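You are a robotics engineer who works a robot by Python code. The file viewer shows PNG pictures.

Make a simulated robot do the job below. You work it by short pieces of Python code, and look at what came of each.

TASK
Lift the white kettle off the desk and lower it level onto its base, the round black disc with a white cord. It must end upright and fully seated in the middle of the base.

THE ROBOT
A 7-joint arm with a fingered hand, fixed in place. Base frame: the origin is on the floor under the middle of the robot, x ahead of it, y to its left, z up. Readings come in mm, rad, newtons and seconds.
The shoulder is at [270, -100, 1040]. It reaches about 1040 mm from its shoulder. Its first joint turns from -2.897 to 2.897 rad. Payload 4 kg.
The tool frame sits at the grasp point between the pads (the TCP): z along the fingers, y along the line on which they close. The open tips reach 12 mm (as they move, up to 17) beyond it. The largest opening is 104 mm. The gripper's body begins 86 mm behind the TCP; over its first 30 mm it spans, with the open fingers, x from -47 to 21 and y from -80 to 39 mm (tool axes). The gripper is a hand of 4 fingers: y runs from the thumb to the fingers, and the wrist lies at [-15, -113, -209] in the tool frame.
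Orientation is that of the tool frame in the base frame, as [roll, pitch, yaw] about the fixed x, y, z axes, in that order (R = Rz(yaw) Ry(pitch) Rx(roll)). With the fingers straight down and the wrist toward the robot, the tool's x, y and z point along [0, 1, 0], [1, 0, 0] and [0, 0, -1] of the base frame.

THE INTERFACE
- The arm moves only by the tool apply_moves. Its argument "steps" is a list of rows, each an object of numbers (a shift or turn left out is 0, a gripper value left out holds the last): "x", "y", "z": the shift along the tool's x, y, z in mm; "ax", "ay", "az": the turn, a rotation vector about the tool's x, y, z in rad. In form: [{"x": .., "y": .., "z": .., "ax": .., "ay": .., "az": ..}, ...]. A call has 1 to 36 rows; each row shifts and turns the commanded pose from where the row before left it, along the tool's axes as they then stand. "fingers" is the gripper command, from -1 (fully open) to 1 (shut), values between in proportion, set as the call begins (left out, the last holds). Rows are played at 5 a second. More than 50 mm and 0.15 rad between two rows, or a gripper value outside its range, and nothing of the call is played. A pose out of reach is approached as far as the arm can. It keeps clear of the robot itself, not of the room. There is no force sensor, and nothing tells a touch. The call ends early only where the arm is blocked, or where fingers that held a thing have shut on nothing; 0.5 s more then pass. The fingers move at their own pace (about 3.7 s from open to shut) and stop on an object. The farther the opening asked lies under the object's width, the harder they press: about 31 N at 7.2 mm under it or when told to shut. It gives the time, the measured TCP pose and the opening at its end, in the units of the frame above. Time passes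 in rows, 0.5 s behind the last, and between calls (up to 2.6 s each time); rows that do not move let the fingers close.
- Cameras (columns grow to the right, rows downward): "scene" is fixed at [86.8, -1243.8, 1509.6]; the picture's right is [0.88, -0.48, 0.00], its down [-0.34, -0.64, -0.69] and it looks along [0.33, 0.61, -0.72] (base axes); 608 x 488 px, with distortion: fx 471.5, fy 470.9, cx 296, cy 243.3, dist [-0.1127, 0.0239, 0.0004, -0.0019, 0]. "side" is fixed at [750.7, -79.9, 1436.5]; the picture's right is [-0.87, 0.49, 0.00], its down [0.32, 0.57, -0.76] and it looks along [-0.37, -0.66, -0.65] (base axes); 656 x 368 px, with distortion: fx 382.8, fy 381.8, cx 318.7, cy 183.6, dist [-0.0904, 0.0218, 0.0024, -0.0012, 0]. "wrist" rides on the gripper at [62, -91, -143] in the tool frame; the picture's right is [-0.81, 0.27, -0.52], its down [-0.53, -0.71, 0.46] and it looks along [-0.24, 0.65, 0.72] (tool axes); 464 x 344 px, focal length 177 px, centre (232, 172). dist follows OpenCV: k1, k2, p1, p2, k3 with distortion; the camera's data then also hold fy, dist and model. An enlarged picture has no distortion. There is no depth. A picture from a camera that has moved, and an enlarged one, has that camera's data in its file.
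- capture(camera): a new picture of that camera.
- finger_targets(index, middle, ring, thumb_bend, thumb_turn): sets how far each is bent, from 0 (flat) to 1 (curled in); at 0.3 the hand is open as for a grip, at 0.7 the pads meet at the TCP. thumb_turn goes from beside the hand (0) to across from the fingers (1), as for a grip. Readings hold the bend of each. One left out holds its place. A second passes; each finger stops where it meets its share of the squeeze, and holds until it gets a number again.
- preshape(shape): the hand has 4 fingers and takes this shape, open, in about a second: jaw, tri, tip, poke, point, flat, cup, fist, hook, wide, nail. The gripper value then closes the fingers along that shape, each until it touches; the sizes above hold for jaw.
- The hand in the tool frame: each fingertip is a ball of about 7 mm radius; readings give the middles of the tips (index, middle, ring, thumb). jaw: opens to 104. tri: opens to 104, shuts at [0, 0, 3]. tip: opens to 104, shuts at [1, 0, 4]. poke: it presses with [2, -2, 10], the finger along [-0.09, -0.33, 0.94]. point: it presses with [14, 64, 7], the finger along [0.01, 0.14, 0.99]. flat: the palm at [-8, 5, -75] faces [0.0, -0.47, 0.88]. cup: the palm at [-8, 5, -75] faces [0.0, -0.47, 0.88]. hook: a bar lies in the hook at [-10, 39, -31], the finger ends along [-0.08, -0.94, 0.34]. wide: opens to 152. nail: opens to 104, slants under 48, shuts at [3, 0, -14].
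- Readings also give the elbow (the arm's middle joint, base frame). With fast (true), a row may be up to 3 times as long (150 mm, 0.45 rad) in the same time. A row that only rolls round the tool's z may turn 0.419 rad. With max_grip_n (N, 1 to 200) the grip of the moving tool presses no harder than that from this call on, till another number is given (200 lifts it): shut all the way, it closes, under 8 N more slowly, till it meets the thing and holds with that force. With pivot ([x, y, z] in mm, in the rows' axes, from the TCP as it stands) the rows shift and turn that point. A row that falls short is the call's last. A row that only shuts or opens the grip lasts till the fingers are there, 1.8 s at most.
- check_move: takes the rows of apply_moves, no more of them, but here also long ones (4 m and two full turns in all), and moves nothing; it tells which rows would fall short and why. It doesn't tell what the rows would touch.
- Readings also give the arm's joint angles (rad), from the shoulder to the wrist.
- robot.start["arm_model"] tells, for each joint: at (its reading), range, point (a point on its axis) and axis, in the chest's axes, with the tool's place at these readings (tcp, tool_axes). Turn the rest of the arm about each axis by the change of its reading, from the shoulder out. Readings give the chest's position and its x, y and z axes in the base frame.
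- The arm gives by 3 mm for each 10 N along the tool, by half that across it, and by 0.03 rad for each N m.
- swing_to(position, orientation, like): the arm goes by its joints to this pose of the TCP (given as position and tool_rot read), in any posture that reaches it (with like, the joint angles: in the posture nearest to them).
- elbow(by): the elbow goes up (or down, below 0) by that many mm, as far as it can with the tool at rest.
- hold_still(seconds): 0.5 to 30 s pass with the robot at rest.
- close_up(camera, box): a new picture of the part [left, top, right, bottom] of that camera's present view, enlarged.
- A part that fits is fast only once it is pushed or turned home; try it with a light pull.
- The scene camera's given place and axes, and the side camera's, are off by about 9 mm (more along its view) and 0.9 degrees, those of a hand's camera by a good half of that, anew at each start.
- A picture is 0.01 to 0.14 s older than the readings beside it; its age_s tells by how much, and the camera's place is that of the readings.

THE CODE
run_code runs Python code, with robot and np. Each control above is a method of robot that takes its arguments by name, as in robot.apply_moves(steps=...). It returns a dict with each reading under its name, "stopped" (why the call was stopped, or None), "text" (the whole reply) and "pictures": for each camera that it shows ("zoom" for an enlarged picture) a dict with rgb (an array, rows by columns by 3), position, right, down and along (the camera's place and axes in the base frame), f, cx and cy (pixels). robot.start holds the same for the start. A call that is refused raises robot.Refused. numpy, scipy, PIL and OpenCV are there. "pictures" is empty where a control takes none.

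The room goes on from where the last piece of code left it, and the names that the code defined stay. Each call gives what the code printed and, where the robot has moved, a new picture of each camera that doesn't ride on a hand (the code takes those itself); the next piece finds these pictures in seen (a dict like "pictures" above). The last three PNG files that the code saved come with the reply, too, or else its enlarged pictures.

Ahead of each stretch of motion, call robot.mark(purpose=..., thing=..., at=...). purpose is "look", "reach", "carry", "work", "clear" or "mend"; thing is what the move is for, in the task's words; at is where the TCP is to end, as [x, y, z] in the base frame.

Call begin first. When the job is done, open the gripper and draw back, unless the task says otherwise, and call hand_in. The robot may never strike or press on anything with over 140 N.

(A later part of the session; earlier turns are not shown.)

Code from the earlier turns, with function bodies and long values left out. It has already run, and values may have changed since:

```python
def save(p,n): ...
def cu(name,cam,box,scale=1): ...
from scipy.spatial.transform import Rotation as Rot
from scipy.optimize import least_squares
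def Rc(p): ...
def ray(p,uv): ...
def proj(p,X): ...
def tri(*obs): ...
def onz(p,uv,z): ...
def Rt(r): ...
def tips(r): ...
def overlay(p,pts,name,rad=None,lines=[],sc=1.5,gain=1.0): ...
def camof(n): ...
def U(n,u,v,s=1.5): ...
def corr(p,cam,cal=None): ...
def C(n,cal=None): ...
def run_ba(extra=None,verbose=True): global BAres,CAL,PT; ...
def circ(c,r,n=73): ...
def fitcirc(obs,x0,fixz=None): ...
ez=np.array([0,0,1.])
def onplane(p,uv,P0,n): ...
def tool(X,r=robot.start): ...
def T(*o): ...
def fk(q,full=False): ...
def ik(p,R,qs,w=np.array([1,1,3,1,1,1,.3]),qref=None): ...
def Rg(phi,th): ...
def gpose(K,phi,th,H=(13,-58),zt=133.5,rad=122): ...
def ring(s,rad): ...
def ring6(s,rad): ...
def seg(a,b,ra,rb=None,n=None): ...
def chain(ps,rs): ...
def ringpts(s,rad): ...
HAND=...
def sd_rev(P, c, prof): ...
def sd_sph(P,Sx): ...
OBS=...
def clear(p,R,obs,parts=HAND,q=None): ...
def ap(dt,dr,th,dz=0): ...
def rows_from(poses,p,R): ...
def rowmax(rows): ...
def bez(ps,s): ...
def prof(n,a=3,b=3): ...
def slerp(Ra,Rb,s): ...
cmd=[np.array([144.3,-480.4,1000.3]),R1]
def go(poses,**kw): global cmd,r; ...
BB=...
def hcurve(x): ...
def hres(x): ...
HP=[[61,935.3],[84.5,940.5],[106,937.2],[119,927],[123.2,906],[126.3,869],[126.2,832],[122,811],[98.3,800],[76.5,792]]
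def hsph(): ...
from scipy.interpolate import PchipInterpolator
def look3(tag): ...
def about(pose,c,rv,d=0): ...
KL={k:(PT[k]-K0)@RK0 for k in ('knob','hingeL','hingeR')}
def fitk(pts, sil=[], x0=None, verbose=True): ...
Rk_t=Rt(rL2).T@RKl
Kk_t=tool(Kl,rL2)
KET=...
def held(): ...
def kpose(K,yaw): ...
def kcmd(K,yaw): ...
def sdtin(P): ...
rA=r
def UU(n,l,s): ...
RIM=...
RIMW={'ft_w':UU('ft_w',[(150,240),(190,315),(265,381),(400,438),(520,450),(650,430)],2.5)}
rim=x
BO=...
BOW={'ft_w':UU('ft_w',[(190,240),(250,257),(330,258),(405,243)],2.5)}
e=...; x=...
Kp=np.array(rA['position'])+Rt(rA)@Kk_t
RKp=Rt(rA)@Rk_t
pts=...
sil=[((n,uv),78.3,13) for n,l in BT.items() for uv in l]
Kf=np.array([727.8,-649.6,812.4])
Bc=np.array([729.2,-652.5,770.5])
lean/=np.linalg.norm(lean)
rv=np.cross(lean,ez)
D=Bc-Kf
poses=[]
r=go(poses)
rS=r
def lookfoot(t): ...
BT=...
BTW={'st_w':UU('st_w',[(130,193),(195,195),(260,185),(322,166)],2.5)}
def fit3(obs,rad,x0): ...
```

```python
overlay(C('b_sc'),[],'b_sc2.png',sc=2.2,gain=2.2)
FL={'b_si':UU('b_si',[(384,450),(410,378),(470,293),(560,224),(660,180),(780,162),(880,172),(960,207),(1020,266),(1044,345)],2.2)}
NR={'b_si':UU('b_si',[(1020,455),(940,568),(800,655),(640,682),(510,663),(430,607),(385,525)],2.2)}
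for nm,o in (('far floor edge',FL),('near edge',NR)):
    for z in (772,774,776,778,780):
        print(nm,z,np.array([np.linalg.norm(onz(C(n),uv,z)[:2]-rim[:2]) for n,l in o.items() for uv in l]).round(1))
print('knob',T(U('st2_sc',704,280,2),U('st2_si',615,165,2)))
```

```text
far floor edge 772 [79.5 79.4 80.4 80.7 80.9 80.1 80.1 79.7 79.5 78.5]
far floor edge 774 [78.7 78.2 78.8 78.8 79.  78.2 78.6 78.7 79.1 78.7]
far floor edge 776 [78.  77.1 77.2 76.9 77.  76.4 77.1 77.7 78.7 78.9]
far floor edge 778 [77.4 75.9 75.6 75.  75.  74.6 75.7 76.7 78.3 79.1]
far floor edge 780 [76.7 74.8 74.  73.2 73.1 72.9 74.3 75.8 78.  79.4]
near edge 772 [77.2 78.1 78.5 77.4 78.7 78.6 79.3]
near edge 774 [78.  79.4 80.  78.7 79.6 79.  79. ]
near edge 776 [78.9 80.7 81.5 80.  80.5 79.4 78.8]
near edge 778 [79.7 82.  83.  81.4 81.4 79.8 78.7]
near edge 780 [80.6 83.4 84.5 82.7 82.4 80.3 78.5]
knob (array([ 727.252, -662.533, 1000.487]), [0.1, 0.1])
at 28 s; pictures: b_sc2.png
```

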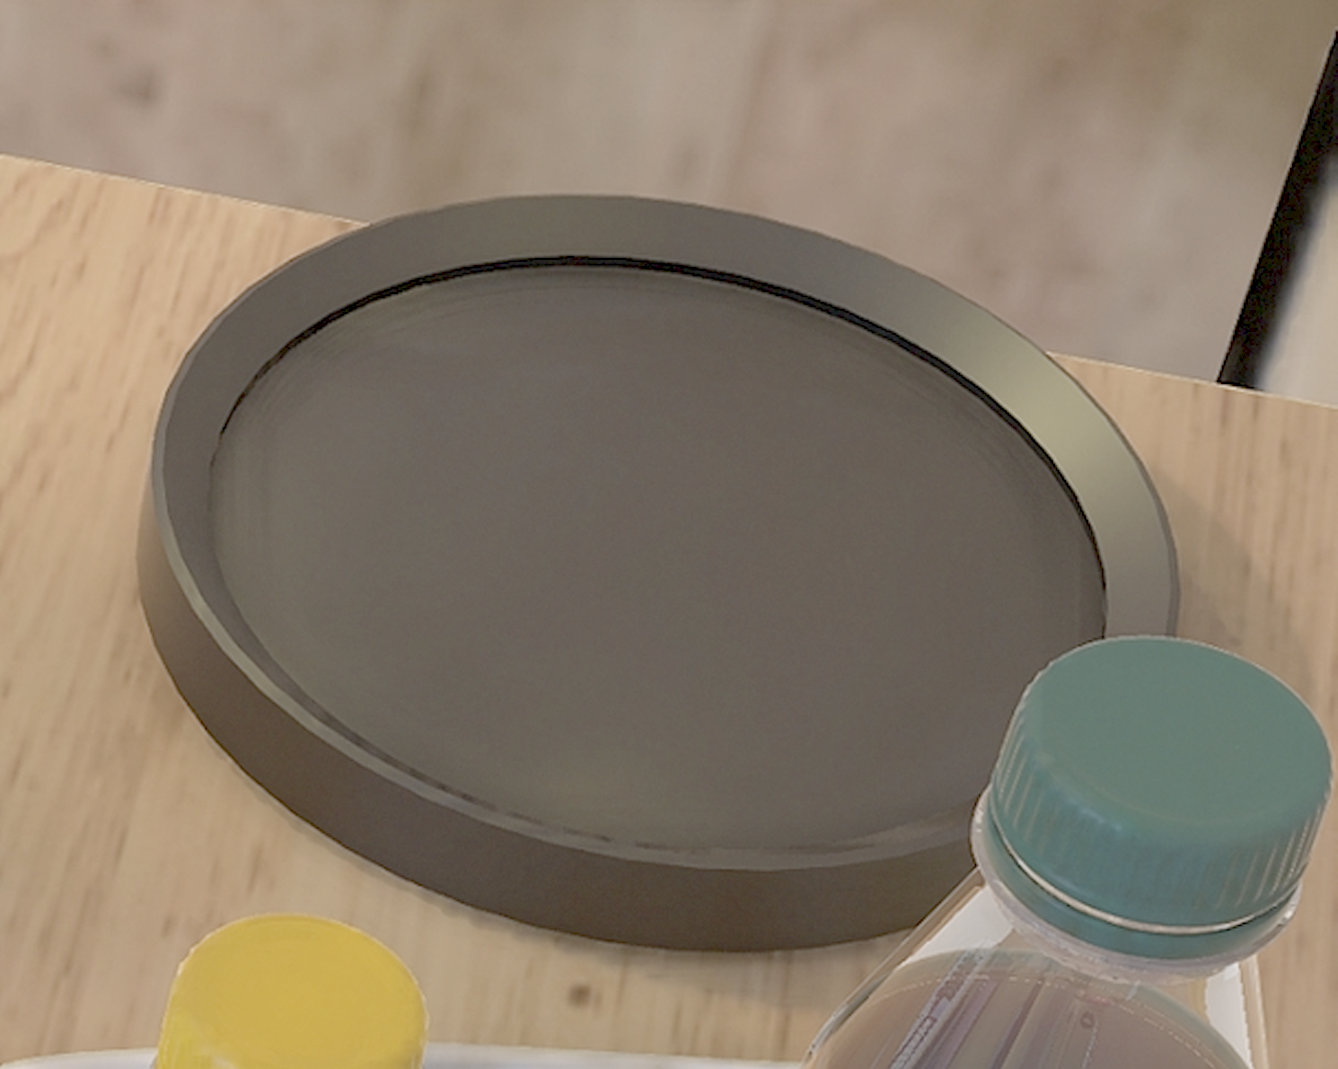

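```python
from scipy.ndimage import map_coordinates,gaussian_filter
def samp(p,X):
    g=p['rgb'].astype(float).mean(2);uv=proj(p,X.reshape(-1,3));return map_coordinates(g,[uv[:,1],uv[:,0]],order=1,cval=np.nan).reshape(X.shape[:-1])
def deskz(n1,n2,c,h=25):
    gx,gy=np.meshgrid(np.arange(-h,h,.5),np.arange(-h,h,.5));out=[]
    d=np.array(C(n2)['position'][:2])-C(n1)['position'][:2];d/=np.linalg.norm(d);t=np.array([-d[1],d[0],0])
    for z in np.arange(755,766,.25):
        X=np.stack([gx+c[0],gy+c[1],0*gx+z],-1);a=samp(C(n1),X);a=gaussian_filter(a,1)-gaussian_filter(a,6)
        for s in np.arange(-1.5,1.6,.5):
            b=samp(C(n2),X+t*s);b=gaussian_filter(b,1)-gaussian_filter(b,6);out.append((round(np.corrcoef(a.ravel(),b.ravel())[0,1],2),z,s))
    return max(out)
cu('d_sc','scene',[270,365,350,445]);cu('d_si','side',[285,110,345,155])
print('kettle spot',deskz('d_sc','d_si',(261,-969),35))
for c in [(590,-640),(610,-600)]: print(c,deskz('bo_sc','b_si',c,15))
print('knot',T(U('ft_sc',502,932,2),U('b_si',0,0,1))[0][:0],onz(C('ft_sc'),U('ft_sc',502,932,2)[1],760))
print('mid',deskz('a_sc','a_si',(520,-470),30))
def edgepts(n,c,rad,a0,a1,nrm=ez,N=24,w=4):
    p=C(n);out=[];u=np.cross([0,1,0],nrm);u/=np.linalg.norm(u);v=np.cross(nrm,u);v/=np.linalg.norm(v)
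    for a in np.radians(np.linspace(a0,a1,N)):
        X=np.array(c)+rad*(np.cos(a)*u+np.sin(a)*v)+np.outer(np.arange(-w,w,.05),ez);g=np.gradient(gaussian_filter(samp(p,X),8))
        if np.isnan(g).any() or g.max()<.4: continue
        out.append(tuple(proj(p,X[g.argmax()])[0]))
    return out
c=[261.1,-969.2,775]
E0={'k2_sc':edgepts('k2_sc',c,78.7,185,295),'h2_si':edgepts('h2_si',c,78.7,65,125)+edgepts('h2_si',c,78.7,0,20,N=6)}
print('start band',fitcirc(E0,c+[78]),fit3(E0,78.7,c))
c=[727.8,-649.6,826]
E1={'ft_sc':edgepts('ft_sc',c,78.7,160,285),'ft_si':edgepts('ft_si',c,78.7,105,160)}
print('hover band',fitcirc(E1,c+[78]),fit3(E1,78.7,c))
c=[728.5,-653.8,793.6]
E2={'st_sc':edgepts('st_sc',c,78.7,160,265),'st_si':edgepts('st_si',c,78.7,108,160)}
print('now band',fitcirc(E2,c+[78]),fit3(E2,78.7,c))
```

```text
d_sc 2739.8 219.4 -713.7 (486, 608, 3)
d_si 3134.7 358.0 607.7 (373, 656, 3)
kettle spot (np.float64(0.98), np.float64(759.0), np.float64(-0.5))
(590, -640) (np.float64(0.98), np.float64(760.0), np.float64(-0.5))
(610, -600) (np.float64(0.98), np.float64(760.0), np.float64(-0.5))
knot [] [ 658.639 -726.716  760.   ]
mid (np.float64(0.98), np.float64(760.5), np.float64(-0.5))
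start band (array([ 261.697, -968.689,  776.056,   78.886]), np.float64(0.5533279794992865)) (array([ 261.033, -968.525,  775.861,    0.013,   -0.003]), np.float64(0.274301159971472))
hover band (array([ 727.894, -649.799,  826.214,   78.355]), np.float64(0.30445328707590136)) (array([ 728.418, -649.081,  826.67 ,   -0.006,   -0.012]), np.float64(0.26753522262175977))
now band (array([ 729.377, -652.415,  793.855,   78.411]), np.float64(0.343446489181531)) (array([ 729.185, -653.885,  793.8  ,    0.005,    0.023]), np.float64(0.21182695388091588))
at 28 s; pictures: d_sc.png, d_si.png
```

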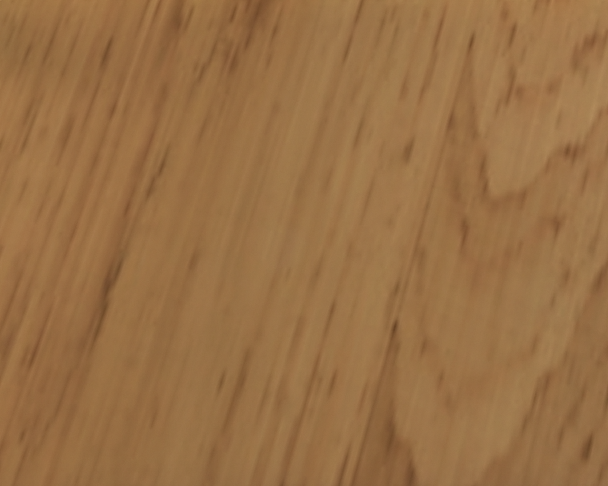

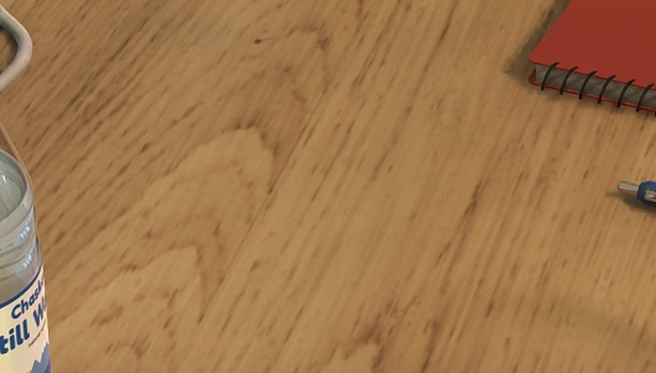

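```python
lean=np.array([.010,.021,1.]);lean/=np.linalg.norm(lean);dirb=lean*[1,1,0];dirb/=np.linalg.norm(dirb)
be=np.array([728.6,-654.2,774.9])+dirb*76
pa,Ra=about((np.array(rS['position']),Rt(rS)),be,np.cross(lean,ez),np.array([.3,.8,0]))
tgt=(pa-np.array([-.05,.55,3.6]),Rot.from_rotvec([0,-.006,-.001]).as_matrix()@Ra)
print(tgt[0]-cmd[0],Rot.from_matrix(tgt[1]@cmd[1].T).as_rotvec())
robot.mark(purpose='carry',thing='white kettle',at=[round(float(a)) for a in pa])
r=go([(cmd[0]+(tgt[0]-cmd[0])*s,slerp(cmd[1],tgt[1],s)) for s in (.5,1)]);rS2=r
lookfoot('s2')
def band(t):
    c=[729.2,-652.6,791.5]
    E={t+'_sc':edgepts(t+'_sc',c,78.7,160,265),t+'_si':edgepts(t+'_si',c,78.7,110,160)}
    print('band',fitcirc(E,c+[78]),fit3(E,78.5,c))
band('s2')
```

```text
[-1.565 -2.387  4.158] [ 0.027 -0.001 -0.002]
t: 29.1
position: [802.5, -587.9, 924.2]
tool_rot: [0.768, -1.355, 1.38]
opening: 64.7
shape: fingers
bend: [1.0, 1.0, 0.99, 0.34, 1.0]
fingertips: [[5.6, -6.5, -57.5], [-9.8, -7.1, -56.8], [-24.3, -10.6, -61.3], [-0.3, -60.8, 0.9]]
joint angles: [0.318, 1.112, -0.206, 1.663, -1.901, 1.489, -1.887]
elbow: [643.5, -232.8, 1192.6]
joints allow a turn about the tool's z of: [2.094, -2.967]
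chest position: [271.8, -2.4, 1039.3]
chest axes: [[1.0, 0.0, -0.002], [0.0001, 1.0, 0.0015], [0.002, -0.0015, 1.0]]
off [-0.958  1.082  3.518] [-0.     0.013 -0.003]
s2_sc 2978.2 -501.5 522.0 (486, 608, 3)
s2_w 566.5 -217.6 -205.6 (344, 464, 3)
s2_si 1792.3 898.0 -209.1 (373, 656, 3)
band (array([ 728.896, -654.335,  792.689,   78.638]), np.float64(0.1472315463895626)) (array([ 728.757, -654.302,  792.522,    0.002,   -0.   ]), np.float64(0.1543089941420277))
at 29 s; pictures: scene, side, s2_sc.png, s2_w.png, s2_si.png
```

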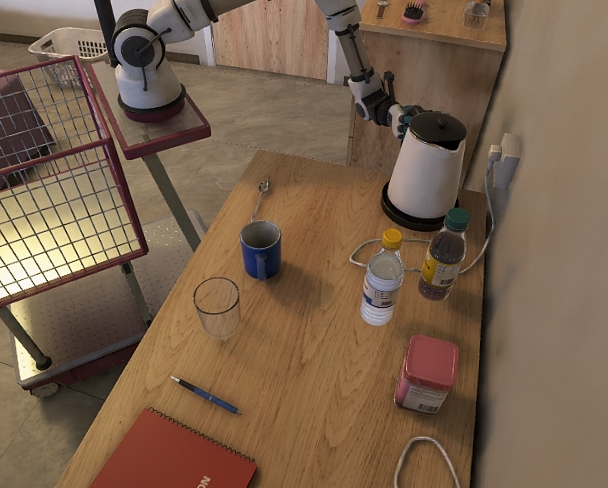

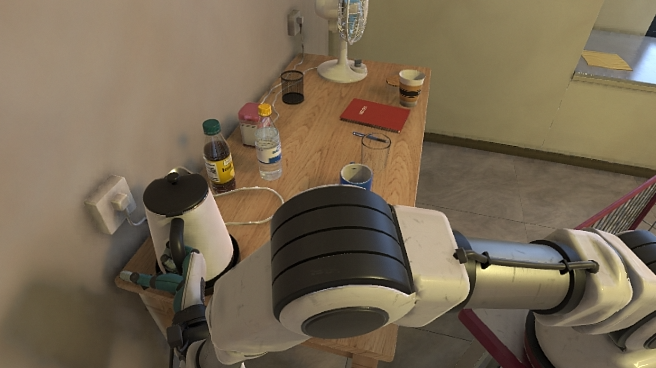

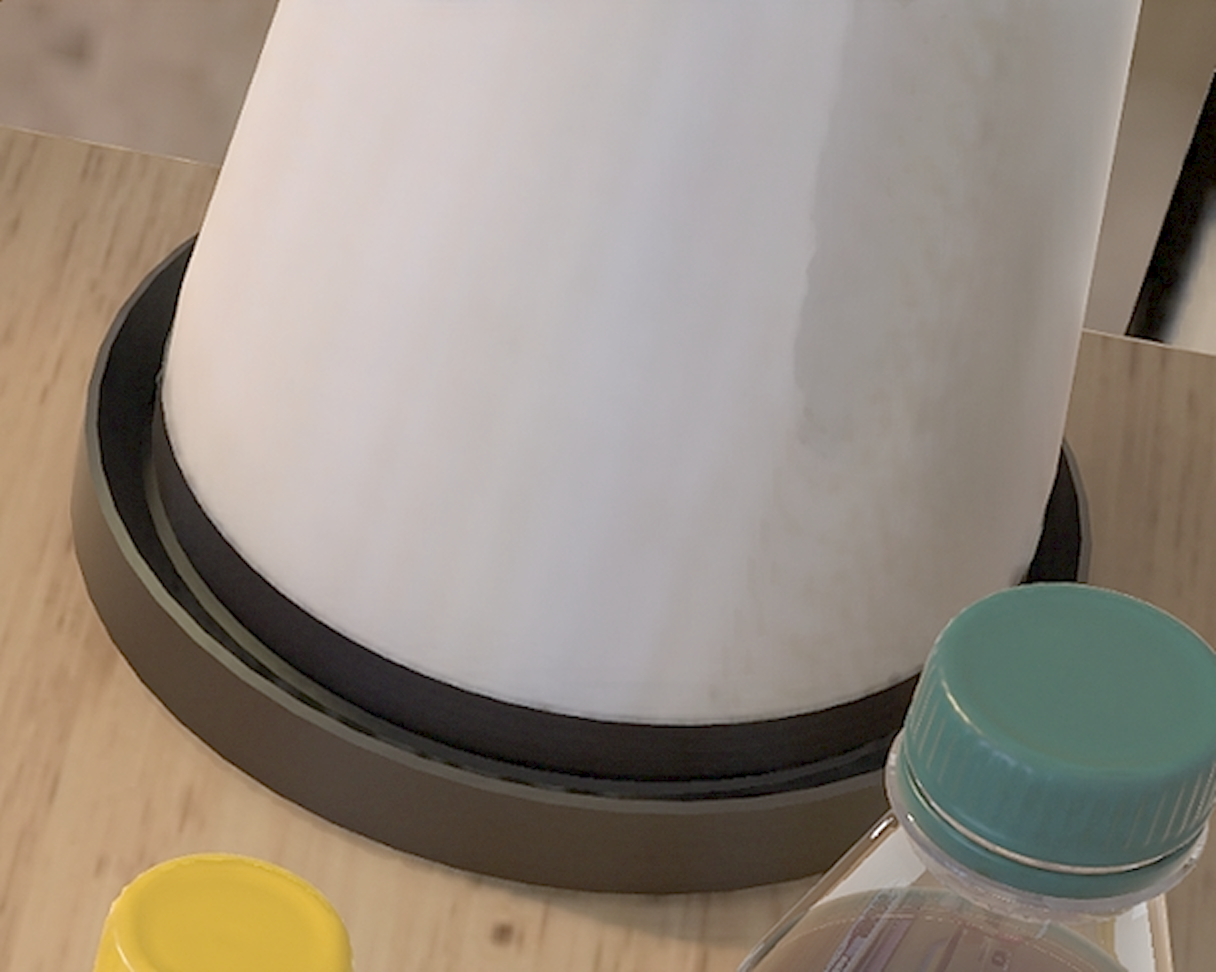

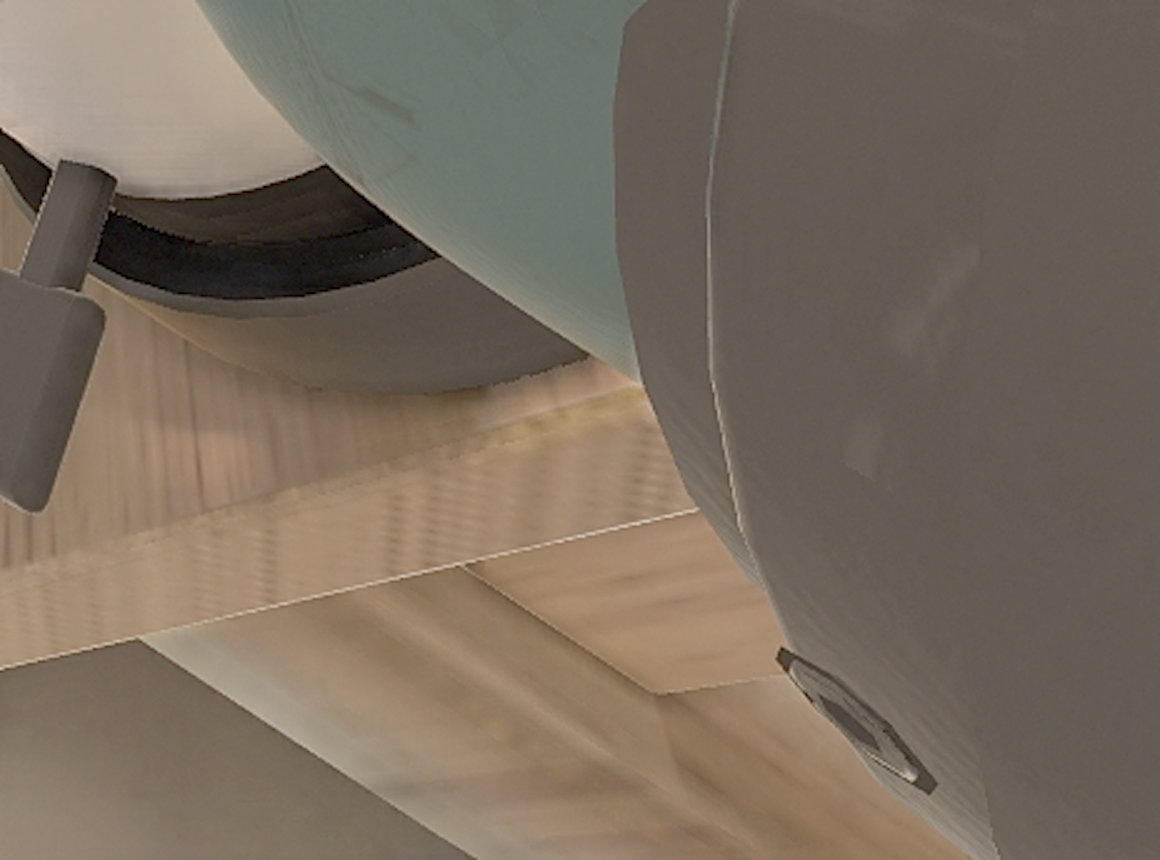

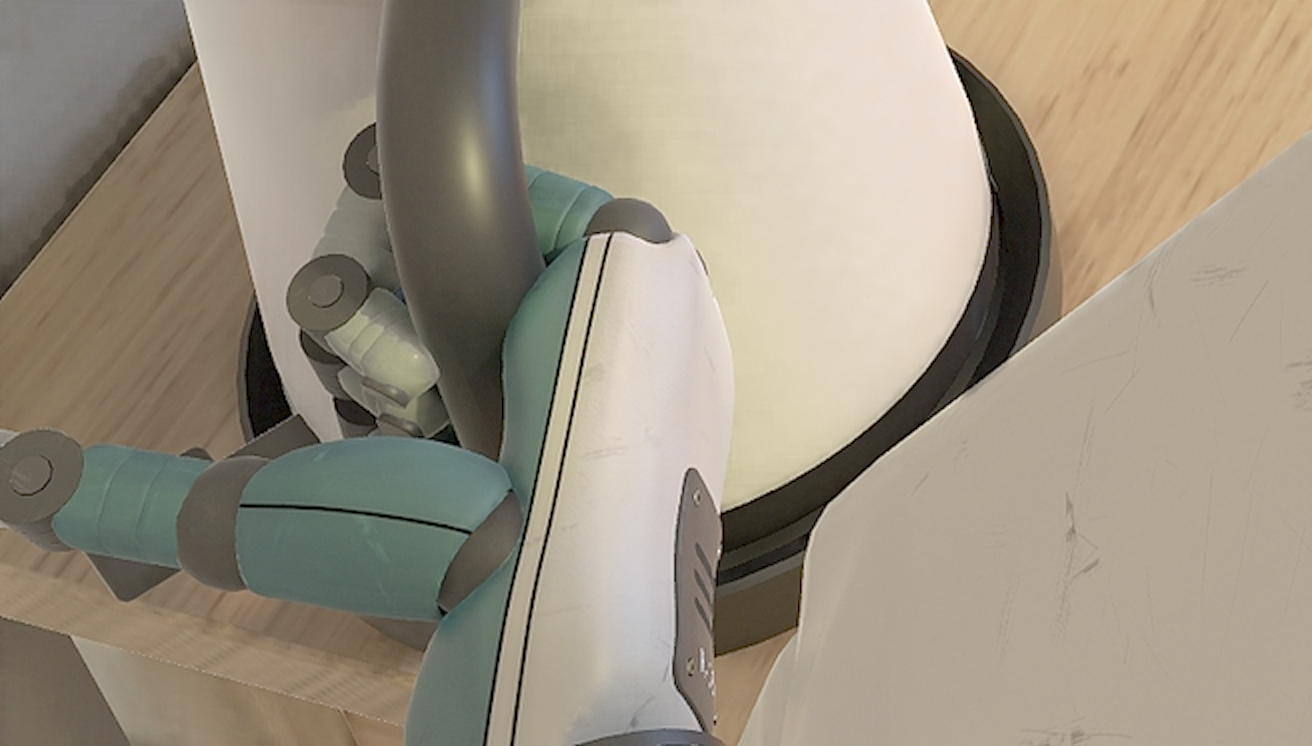

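```python
cu('s3_si','side',[130,160,225,240]);overlay(C('s3_si'),[],'s3_si.png',sc=2,gain=1.4)
cu('s3_w','wrist',[130,70,340,310])
Kn=np.array([728.8,-654.3,776.5])   # same reference height as K0 (1 mm above the underside)
X=onz(C('s2_si'),U('s2_si',122,598,2)[1],Kn[2]+19);a=np.degrees(np.arctan2(*(X-Kn)[1::-1])-np.arctan2(KL['swA'][1],KL['swA'][0]));print('yaw from switch',a,np.linalg.norm((X-Kn)[:2]))
yawn=73.6
def setk(yawn):
    global h2,t2,KOB2
    h2=np.array([np.cos(np.radians(yawn)),np.sin(np.radians(yawn)),0]);t2=np.cross(ez,h2)
    c=chain([Kn+h2*a+ez*(b-760) for a,b in HP],[9.5]*len(HP));HS2=np.vstack([c+np.r_[t2*s,0] for s in (-2,0,2)])
    sw=np.c_[Kn+KET['switch'][:,:3]@np.array([h2,t2,ez]),KET['switch'][:,3]]
    KOB2={'body':lambda P:sd_rev(P,Kn,[(78.5,776),(78.5,792.5),(61,969.5),(58,977.5)]),'handle':lambda P:sd_sph(P,HS2),'switch':lambda P:sd_sph(P,sw)}
setk(yawn)
LL=[np.array([Kn+h2*a+ez*(b-760) for a,b in HP]),circ(Kn+ez*195,60)];kp=[Kn+KL[k]@np.array([h2,t2,ez]) for k in KL]
overlay(C('s3_si'),kp,'s3_si.png',None,LL,sc=2,gain=1.4);overlay(C('s3_w'),kp,'s3_w.png',None,LL,sc=2.5,gain=1.4)
pN,RN=np.array(rS2['position']),Rt(rS2)
print(clear(pN,RN,KOB2)[:10])
print('handle in tool',[tool(Kn+h2*a+ez*(b-760),rS2).round(1).tolist() for a,b in HP])
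for nm,uv,xx in (('iDIP',(324,291),13),('iPIP',(378,160),15.5),('iMCP',(628,236),12)):
    print(nm,tool(onplane(C('s2_si'),U('s2_si',*uv,2)[1],pN+RN[:,0]*xx,RN[:,0]),rS2))
# body profile from the scene camera's outline
for uv in [(370,430),(340,520),(316,590),(702,440),(682,550),(660,650)]:
    o,d=ray(C('ab_sc'),U('ab_sc',*uv,2)[1]);ax_=np.array([727.8,-649.6,809.2])+np.outer(np.arange(0,200,.5),[.006,-.005,1]);dd=np.linalg.norm(np.cross(ax_-o,d),axis=1);print(dd.argmin()*.5,dd.min().round(1))
```

```text
s3_si 1742.7 980.8 111.0 (373, 656, 3)
s3_w 253.7 227.7 146.2 (344, 464, 3)
yaw from switch 73.10902872115608 126.19248071542397
[(-6.0, 'palm', 'handle'), (-0.5, 'index', 'handle'), (-0.5, 'ring', 'body'), (0.5, 'middle', 'body'), (10.0, 'middle', 'handle'), (10.7, 'ring', 'handle'), (12.9, 'thumb', 'handle'), (16.3, 'index', 'body'), (33.9, 'palm', 'body'), (52.5, 'flange', 'handle')]
handle in tool [[23.0, 55.4, -20.3], [33.1, 38.7, -34.4], [34.5, 22.2, -48.5], [27.3, 11.0, -58.3], [7.6, 4.8, -64.2], [-27.8, -3.0, -71.8], [-64.0, -8.4, -77.5], [-85.4, -8.4, -78.0], [-101.2, 7.6, -64.7], [-113.7, 22.6, -52.2]]
iDIP [ 13.     -5.894 -39.947]
iPIP [ 15.5    17.952 -31.939]
iMCP [ 12.     29.249 -78.224]
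118.5 66.8
70.0 71.8
29.5 76.3
145.0 66.5
91.5 72.9
38.5 77.7
at 29 s; pictures: s3_si.png, s3_w.png
```

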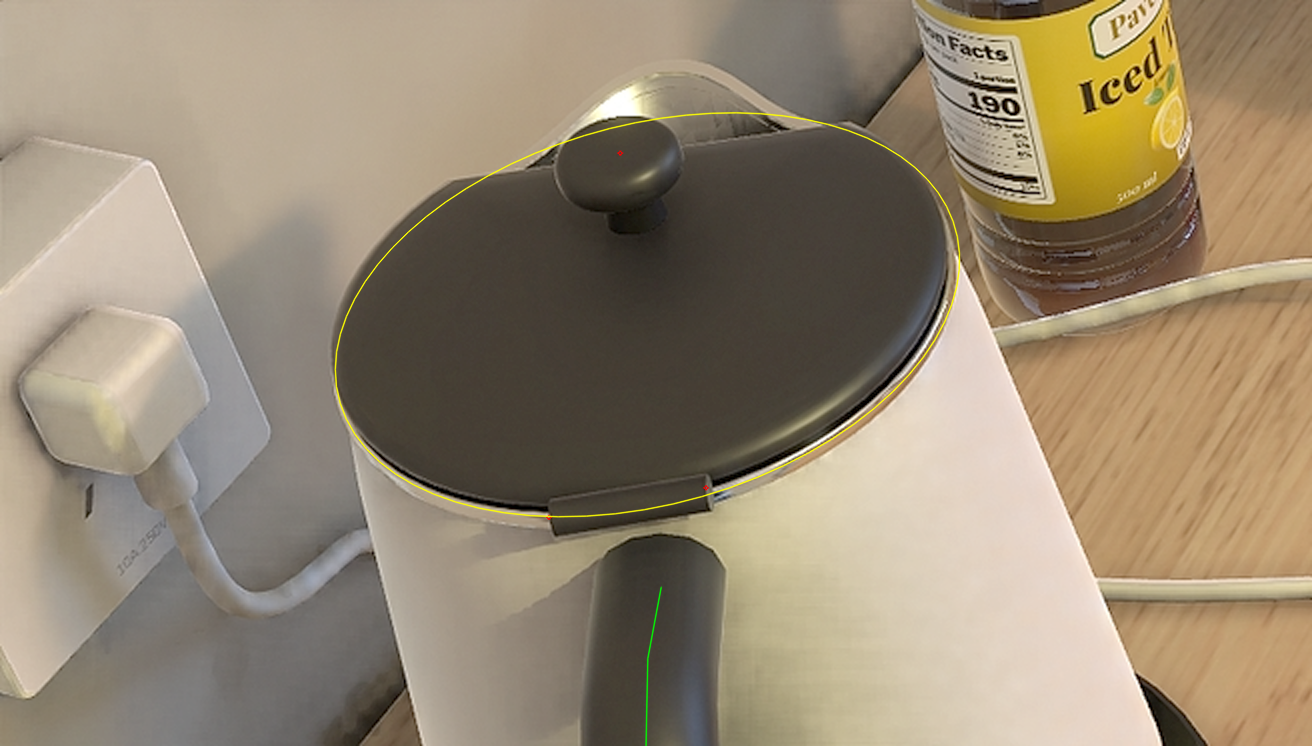

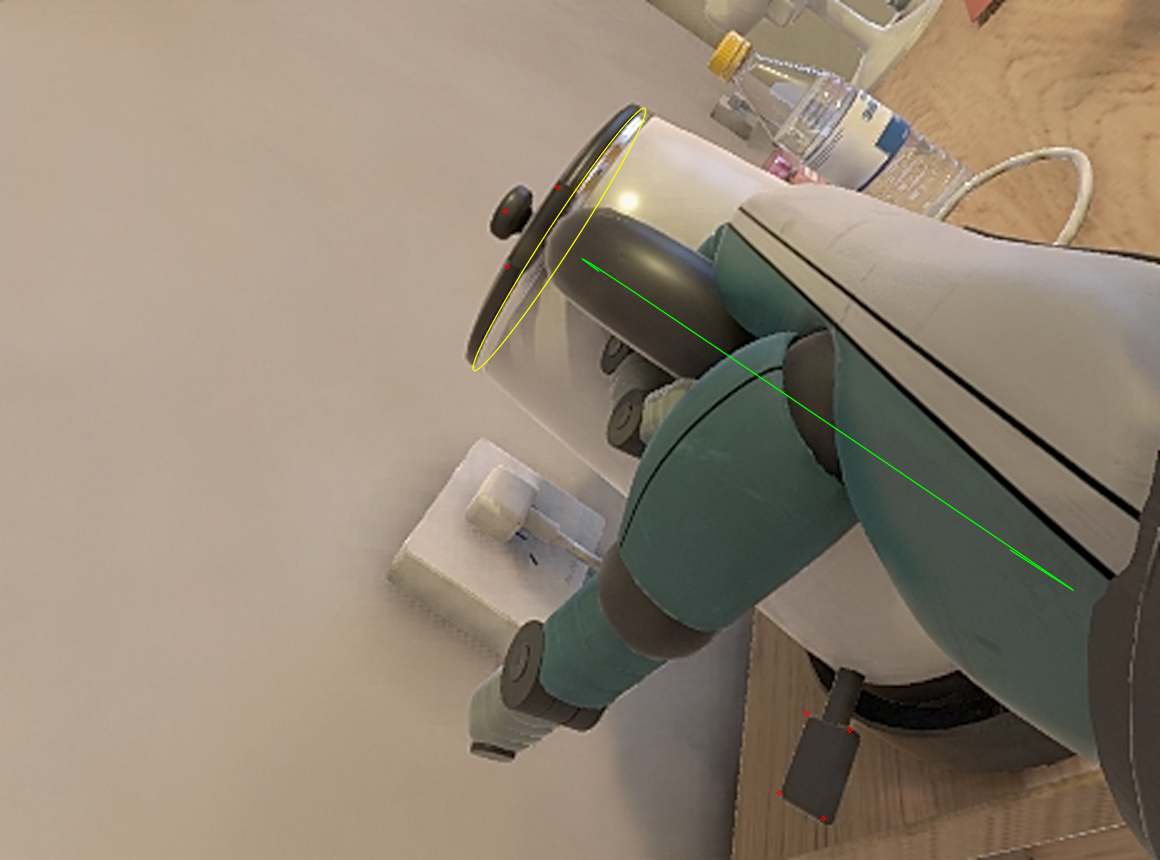

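```python
HAND2=dict(HAND)
HAND2['index']=chain([(12,27,-80),(9,24.5,-34.5),(7,10,-14),(4.8,-4.5,-4)],[9.5,9,8,7.5])
HAND2['middle']=chain([(-11,31,-78),(-10.5,30.5,-29.5),(-10,9,-13),(-10,-10.5,-11.5)],[9.5,9,8,7.5])
HAND2['ring']=chain([(-33,27,-80),(-31.5,27,-35),(-28,5.5,-18.5),(-25.5,-12,-16.5)],[9.5,9,8,7.5])
HAND2['thumb']=chain([(5,-28,-88),(2,-48,-55.5),(0,-66,-26),(.7,-76,-5)],[15,13,10.5,9])
HAND2['palm']=np.vstack([seg((x,-45,-119),(x,23,-87),20,13) for x in (-33,-22,-11,0,8)])
hc2=pN+RN@np.array([0,3,-66])
def outp(dt,dr,dyaw,dpit,dz):
    Q=Rot.from_rotvec(ez*np.radians(dyaw))*Rot.from_rotvec(t2*np.radians(dpit))
    return about((pN,RN),hc2,Q.as_rotvec(),t2*dt+h2*dr+ez*dz)
parts={k:HAND2[k] for k in ('index','middle','ring','thumb','palm')}
print(clear(pN,RN,KOB2,parts)[:5])
for dt in (3,7,12,20,30,40,50,60,70,85):
    best=[]
    for dyaw in (0,-6,-12,-18):
        for dr in np.arange(-4,45,1.5):
            b=clear(*outp(dt,dr,dyaw*min(1,dt/30),-min(dt/25,1)*8,-min(dt/15,1)*3),KOB2,parts)[:2];best.append((b[0][0],dyaw,dr,b))
    print(dt,[max(x for x in best if x[1]==y)[:3] for y in (0,-6,-12,-18)],max(best)[3])
```

```text
[(-1.7, 'palm', 'handle'), (-0.7, 'index', 'handle'), (2.6, 'ring', 'body'), (3.3, 'middle', 'body'), (9.3, 'middle', 'handle')]
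3 [(1.1, 0, np.float64(0.5)), (1.2, -6, np.float64(0.5)), (1.2, -12, np.float64(0.5)), (1.2, -18, np.float64(0.5))] [(1.2, 'index', 'handle'), (1.4, 'palm', 'handle')]
7 [(3.0, 0, np.float64(0.5)), (3.0, -6, np.float64(2.0)), (3.1, -12, np.float64(2.0)), (3.3, -18, np.float64(2.0))] [(3.3, 'index', 'handle'), (3.8, 'middle', 'body')]
12 [(5.1, 0, np.float64(3.5)), (5.5, -6, np.float64(3.5)), (5.3, -12, np.float64(3.5)), (5.5, -18, np.float64(5.0))] [(5.5, 'middle', 'body'), (5.6, 'index', 'handle')]
20 [(8.3, 0, np.float64(6.5)), (9.2, -6, np.float64(6.5)), (9.9, -12, np.float64(8.0)), (10.3, -18, np.float64(9.5))] [(10.3, 'index', 'handle'), (11.3, 'middle', 'body')]
30 [(8.2, 0, np.float64(3.5)), (9.4, -6, np.float64(6.5)), (10.3, -12, np.float64(8.0)), (10.6, -18, np.float64(11.0))] [(10.6, 'thumb', 'handle'), (10.9, 'middle', 'body')]
40 [(7.7, 0, np.float64(0.5)), (8.2, -6, np.float64(3.5)), (8.2, -12, np.float64(8.0)), (7.9, -18, np.float64(12.5))] [(8.2, 'thumb', 'handle'), (9.1, 'middle', 'body')]
50 [(7.2, 0, np.float64(-1.0)), (7.6, -6, np.float64(5.0)), (6.8, -12, np.float64(11.0)), (6.7, -18, np.float64(15.5))] [(7.6, 'ring', 'handle'), (7.7, 'thumb', 'handle')]
60 [(7.8, 0, np.float64(2.0)), (8.0, -6, np.float64(8.0)), (7.9, -12, np.float64(14.0)), (8.3, -18, np.float64(21.5))] [(8.3, 'thumb', 'handle'), (8.8, 'ring', 'handle')]
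70 [(10.9, 0, np.float64(5.0)), (11.0, -6, np.float64(12.5)), (11.5, -12, np.float64(21.5)), (12.5, -18, np.float64(32.0))] [(12.5, 'middle', 'handle'), (13.2, 'ring', 'handle')]
85 [(17.5, 0, np.float64(15.5)), (19.2, -6, np.float64(26.0)), (22.6, -12, np.float64(42.5)), (16.8, -18, np.float64(44.0))] [(22.6, 'index', 'handle'), (22.7, 'middle', 'handle')]
at 29 s; pictures: none, as the robot has not moved
```

```python
wp=np.array([(0,0,0,0,0),(7,1.5,-1.5,-2,-1.5),(20,5.5,-4,-6.5,-3),(40,5,-6,-8,-3),(50,5.5,-6,-8,-3),(60,8,-6,-8,-3),(70,12.5,-6,-8,-2),(85,25,-6,-8,2),(115,55,-6,-8,25),(145,85,-6,-8,65)],float)
Lw=np.r_[0,np.cumsum(np.linalg.norm(np.diff(wp[:,[0,1,4]],axis=0),axis=1))];ip=PchipInterpolator(Lw,wp)
steps=np.array([3,5,8,11,12,13,14,16,20,26,30,26,15,6.]);outposes=[outp(*ip(s)) for s in np.cumsum(steps)/steps.sum()*Lw[-1]]
q=np.array(r['joint angles'])
for p,R in outposes:
    q,e=ik(p,R,q,w=np.ones(7));print(p.round(0),q.round(2),clear(p,R,{**OBS,**KOB2},HAND2,q)[:2])
robot.mark(purpose='clear',thing='white kettle',at=[round(float(a)) for a in outposes[-1][0]])
r=robot.finger_targets(index=.75,middle=.785,ring=.79,thumb_bend=.1);print(r['text']);rO=r
cu('o_si','side',[110,215,250,310]);overlay(C('o_si'),[],'o_si.png',None,LL[:1],sc=2,gain=1.5)
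cu('o_w','wrist',[130,70,340,330]);overlay(C('o_w'),kp,'o_w.png',None,LL,sc=2.5,gain=1.4)
```

```text
[ 799. -587.  923.] [ 0.32  1.11 -0.2   1.66 -1.89  1.48 -1.89] [(1.0, 'index', 'handle'), (1.2, 'palm', 'handle')]
[ 794. -586.  921.] [ 0.33  1.1  -0.19  1.67 -1.87  1.48 -1.89] [(3.6, 'index', 'handle'), (3.8, 'middle', 'body')]
[ 786. -582.  918.] [ 0.33  1.08 -0.16  1.7  -1.83  1.46 -1.9 ] [(6.5, 'middle', 'body'), (7.2, 'index', 'handle')]
[ 775. -579.  916.] [ 0.34  1.06 -0.15  1.72 -1.8   1.45 -1.89] [(9.0, 'middle', 'body'), (11.5, 'ring', 'body')]
[ 763. -577.  916.] [ 0.34  1.04 -0.14  1.75 -1.79  1.45 -1.88] [(8.2, 'ring', 'handle'), (10.2, 'middle', 'body')]
[ 751. -573.  916.] [ 0.34  1.03 -0.14  1.79 -1.79  1.46 -1.85] [(7.1, 'ring', 'handle'), (8.3, 'thumb', 'handle')]
[ 739. -566.  916.] [ 0.34  1.02 -0.14  1.84 -1.79  1.46 -1.82] [(8.7, 'ring', 'handle'), (9.2, 'thumb', 'handle')]
[ 728. -555.  918.] [ 0.33  1.   -0.14  1.89 -1.78  1.48 -1.79] [(13.3, 'middle', 'handle'), (13.4, 'thumb', 'handle')]
[ 719. -539.  923.] [ 0.31  0.98 -0.13  1.94 -1.77  1.5  -1.77] [(22.0, 'thumb', 'handle'), (23.3, 'middle', 'handle')]
[ 708. -519.  934.] [ 0.29  0.94 -0.12  2.01 -1.75  1.52 -1.75] [(38.5, 'thumb', 'handle'), (39.5, 'index', 'handle')]
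[ 697. -499.  951.] [ 0.27  0.88 -0.11  2.07 -1.73  1.54 -1.74] [(60.8, 'thumb', 'handle'), (61.2, 'index', 'handle')]
[ 688. -482.  968.] [ 0.25  0.83 -0.1   2.13 -1.71  1.55 -1.74] [(80.4, 'thumb', 'handle'), (82.0, 'index', 'handle')]
[ 683. -473.  979.] [ 0.24  0.8  -0.09  2.16 -1.7   1.56 -1.74] [(92.1, 'thumb', 'handle'), (94.5, 'index', 'handle')]
[ 681. -470.  984.] [ 0.23  0.79 -0.09  2.17 -1.69  1.56 -1.75] [(96.9, 'thumb', 'handle'), (99.1, 'middle', 'handle')]
t: 30.4
position: [802.9, -588.7, 923.1]
tool_rot: [0.705, -1.359, 1.448]
opening: 57.5
shape: fingers
bend: [0.91, 0.87, 0.86, 0.08, 0.96]
fingertips: [[5.2, -13.4, -42.3], [-8.6, -8.9, -32.8], [-24.7, -12.4, -37.6], [0.9, -75.1, -5.3]]
joint angles: [0.318, 1.114, -0.204, 1.663, -1.901, 1.489, -1.871]
elbow: [645.2, -230.0, 1193.8]
chest position: [271.7, -2.3, 1039.3]
chest axes: [[1.0, 0.0, -0.0019], [0.0, 1.0, 0.0015], [0.0019, -0.0015, 1.0]]
o_si 1443.7 864.0 -119.2 (373, 656, 3)
o_w 234.2 228.0 135.0 (344, 464, 3)
at 30 s; pictures: scene, side, o_si.png, o_w.png
```

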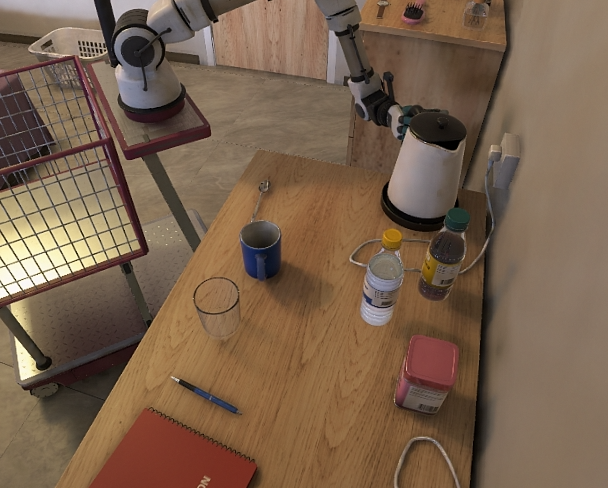

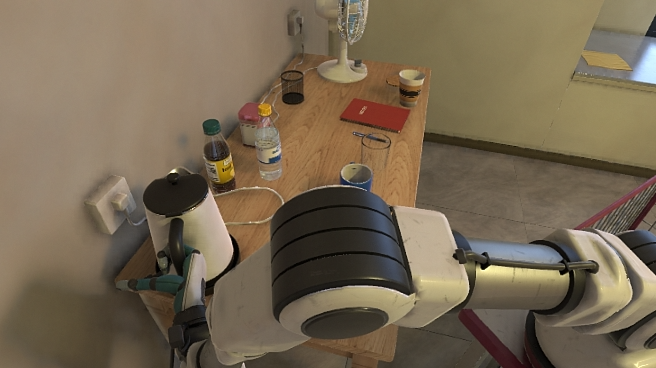

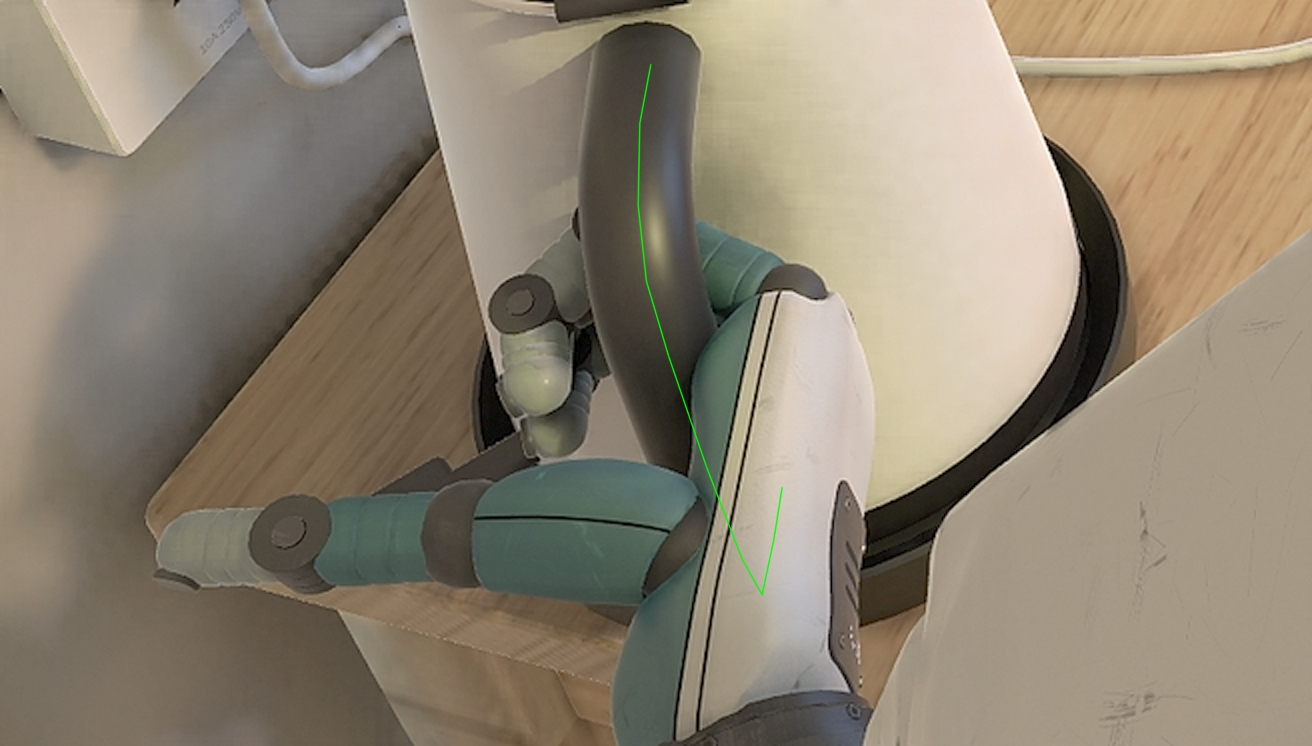

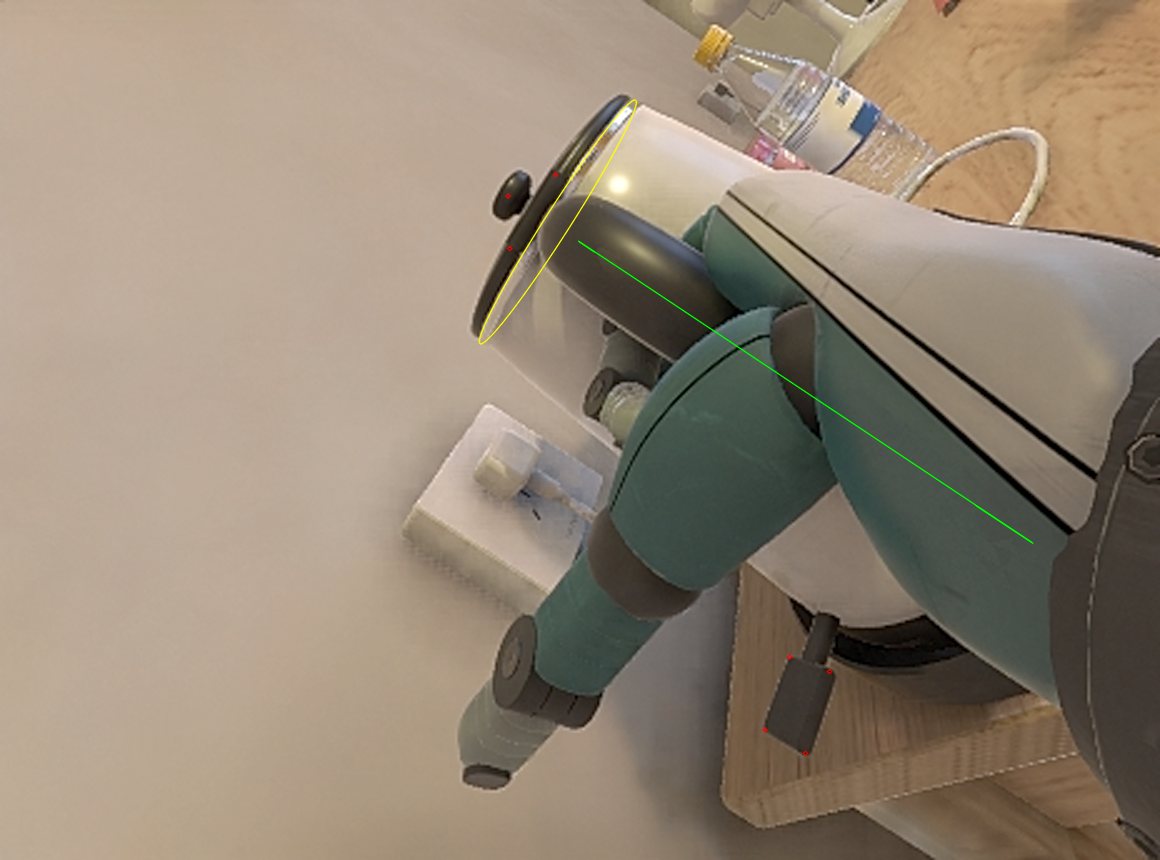

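```python
offp=np.array(rO['position'])-cmd[0];offR=Rot.from_rotvec([0,.004,0]).as_matrix();print(offp,Rot.from_matrix(Rt(rO)@cmd[1].T).as_rotvec())
def oc(s):
    p,R=outp(*ip(s));u=min(1,s/10)
    return p-offp-(1-u)*(pN-np.array(rO['position'])),slerp(cmd0[1]@RN.T,offR.T,u)@R
cmd0=list(cmd)
r=go([oc(s) for s in (1,2.5,5,8)])
b=r['bend']
if b[0]<.79 and b[1]<.81 and b[2]<.815:
    HT=np.array(r['fingertips']);print('tips vs model',HT-np.array([HAND2[k][-1,:3] for k in ('index','middle','ring','thumb')]))
    tp={'tips':np.c_[HT,[7.5,7.5,7.5,9]]}
    sl=(np.cumsum(steps)/steps.sum()*Lw[-1])[2:]
    m=min(clear(*outp(*ip(s)),KOB2,tp)[0] for s in np.arange(10,120,3));print(m)
    if m[0]>3: r=go([oc(s) for s in sl])
cu('o_si','side',[110,180,280,330]);overlay(C('o_si'),[],'o_si.png',None,LL[:1],sc=2,gain=1.5)
```

```text
[-0.558  0.282  2.418] [ 0.002 -0.001  0.003]
t: 31.7
position: [793.7, -584.9, 920.4]
tool_rot: [0.713, -1.397, 1.407]
opening: 48.2
shape: fingers
bend: [0.83, 0.78, 0.79, 0.08, 0.96]
fingertips: [[5.1, -15.0, -20.0], [-10.1, -8.1, -13.3], [-24.7, -10.1, -18.6], [0.9, -75.1, -5.3]]
joint angles: [0.319, 1.094, -0.19, 1.688, -1.862, 1.477, -1.881]
elbow: [641.2, -232.7, 1201.4]
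joints allow a turn about the tool's z of: [2.094, -2.967]
chest position: [271.8, -2.3, 1039.3]
chest axes: [[1.0, 0.0, -0.0019], [0.0, 1.0, 0.0015], [0.0019, -0.0015, 1.0]]
off [-0.946  1.086  1.974] [ 0.002 -0.001  0.001]
o_si 917.5 633.3 9.5 (373, 656, 3)
at 32 s; pictures: scene, side, o_si.png
```

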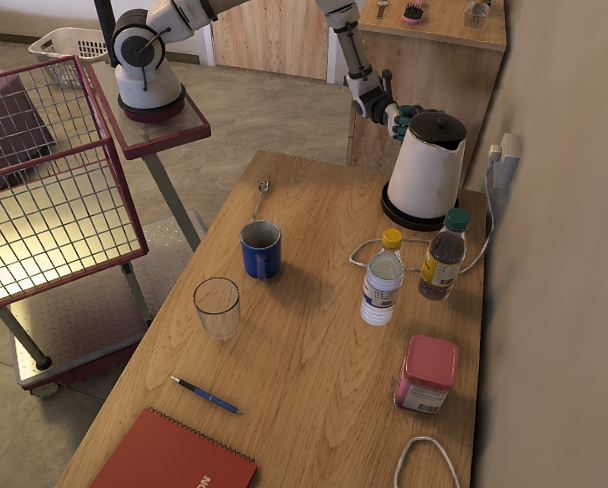

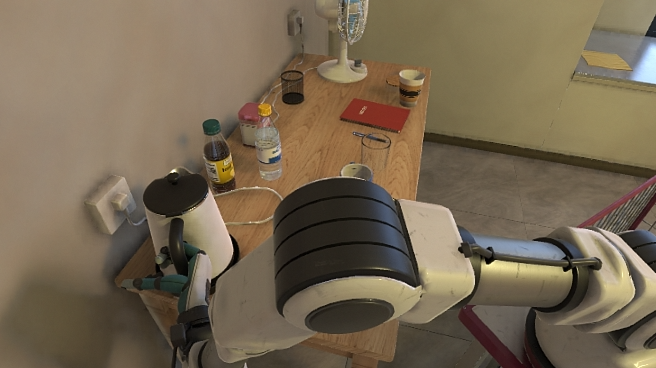

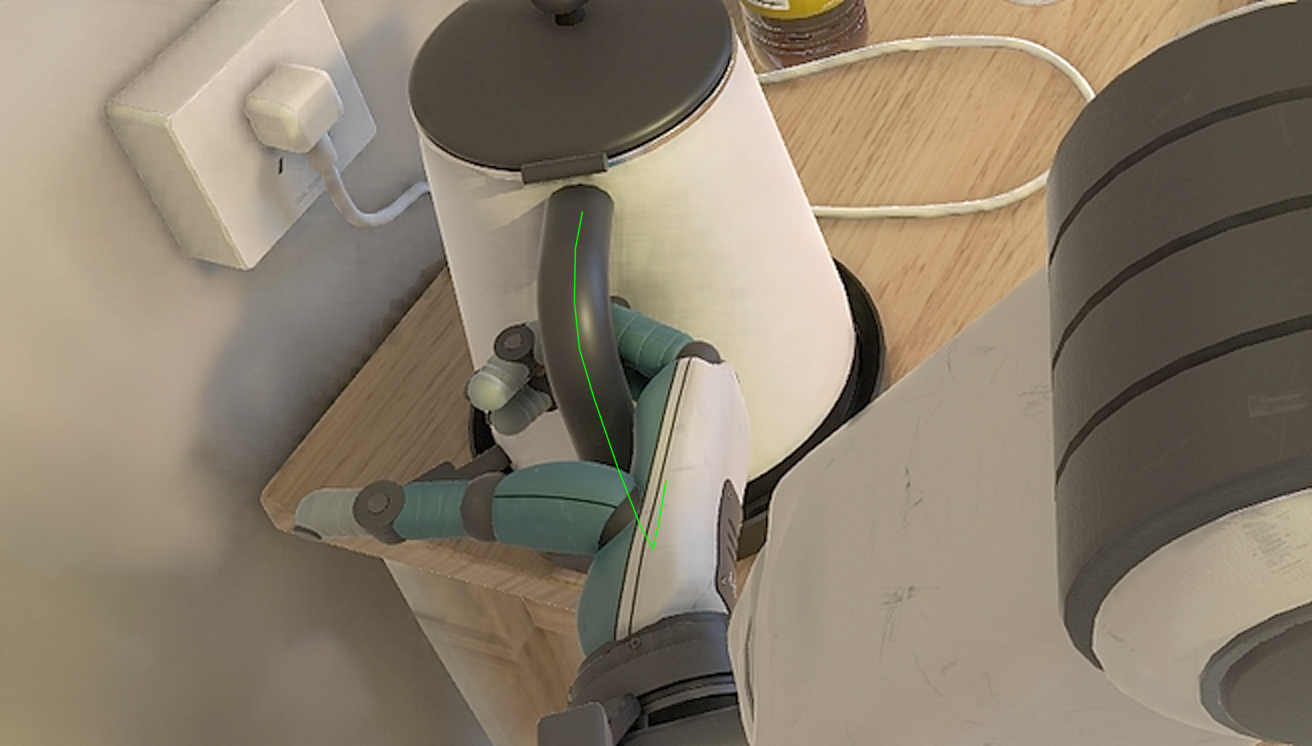

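```python
st_=np.array([2.5,4,5,6,7,9,11,13,16,20,26,30,26,15,6.]);sl=8+np.cumsum(st_)/st_.sum()*(Lw[-1]-8);print(sl.round(0))
r=go([oc(s) for s in sl]);rE=r
cu('e_sc','scene',[375,165,468,235]);cu('e_si','side',[150,228,248,305])
band('e')
c=[729,-654,792.5]
E={'e_sc':edgepts('e_sc',c,78.7,160,265),'e_si':edgepts('e_si',c,78.7,100,160)+edgepts('e_si',c,78.7,30,55,N=8)}
print(fit3(E,78.5,c),'base',rim)
cu('e2_si','side',[90,155,290,315])
overlay(C('e_sc'),[],'e_sc.png',None,[circ(rim[:3],rim[3])],sc=1.5,gain=1.8);overlay(C('e_si'),[],'e_si.png',None,[circ(rim[:3],rim[3])],sc=1.5,gain=1.8);overlay(C('e2_si'),kp,'e2_si.png',sc=2,gain=1.4)
```

```text
[ 10.  14.  19.  25.  32.  41.  51.  64.  79.  99. 124. 153. 178. 193. 199.]
t: 35.0
position: [680.7, -469.5, 982.2]
tool_rot: [0.528, -1.494, 1.516]
opening: 56.3
shape: fingers
bend: [0.75, 0.78, 0.79, 0.07, 0.96]
fingertips: [[4.5, -4.8, -3.7], [-10.0, -6.7, -11.3], [-24.7, -10.1, -18.6], [0.9, -75.1, -5.3]]
joint angles: [0.229, 0.782, -0.094, 2.175, -1.693, 1.562, -1.737]
elbow: [588.4, -178.0, 1311.4]
joints allow a turn about the tool's z of: [2.094, -3.142]
chest position: [271.7, -2.0, 1039.3]
chest axes: [[1.0, 0.0, -0.0018], [0.0, 1.0, 0.0012], [0.0018, -0.0012, 1.0]]
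off [-1.174  0.856  1.018] [ 0.001 -0.001  0.002]
e_sc 2978.2 -501.5 522.0 (486, 608, 3)
e_si 1792.3 898.0 -209.1 (373, 656, 3)
band (array([ 728.724, -654.238,  793.688,   79.297]), np.float64(1.9001833508366985)) (array([ 728.179, -653.314,  792.923,    0.008,   -0.013]), np.float64(1.8542503233578884))
(array([ 729.539, -653.388,  792.578,   -0.006,   -0.009]), np.float64(1.2381613493258499)) base [ 729.131 -652.299  781.385   90.478]
e2_si 858.5 626.3 67.0 (373, 656, 3)
at 35 s; pictures: scene, side, e_sc.png, e_si.png, e2_si.png
```

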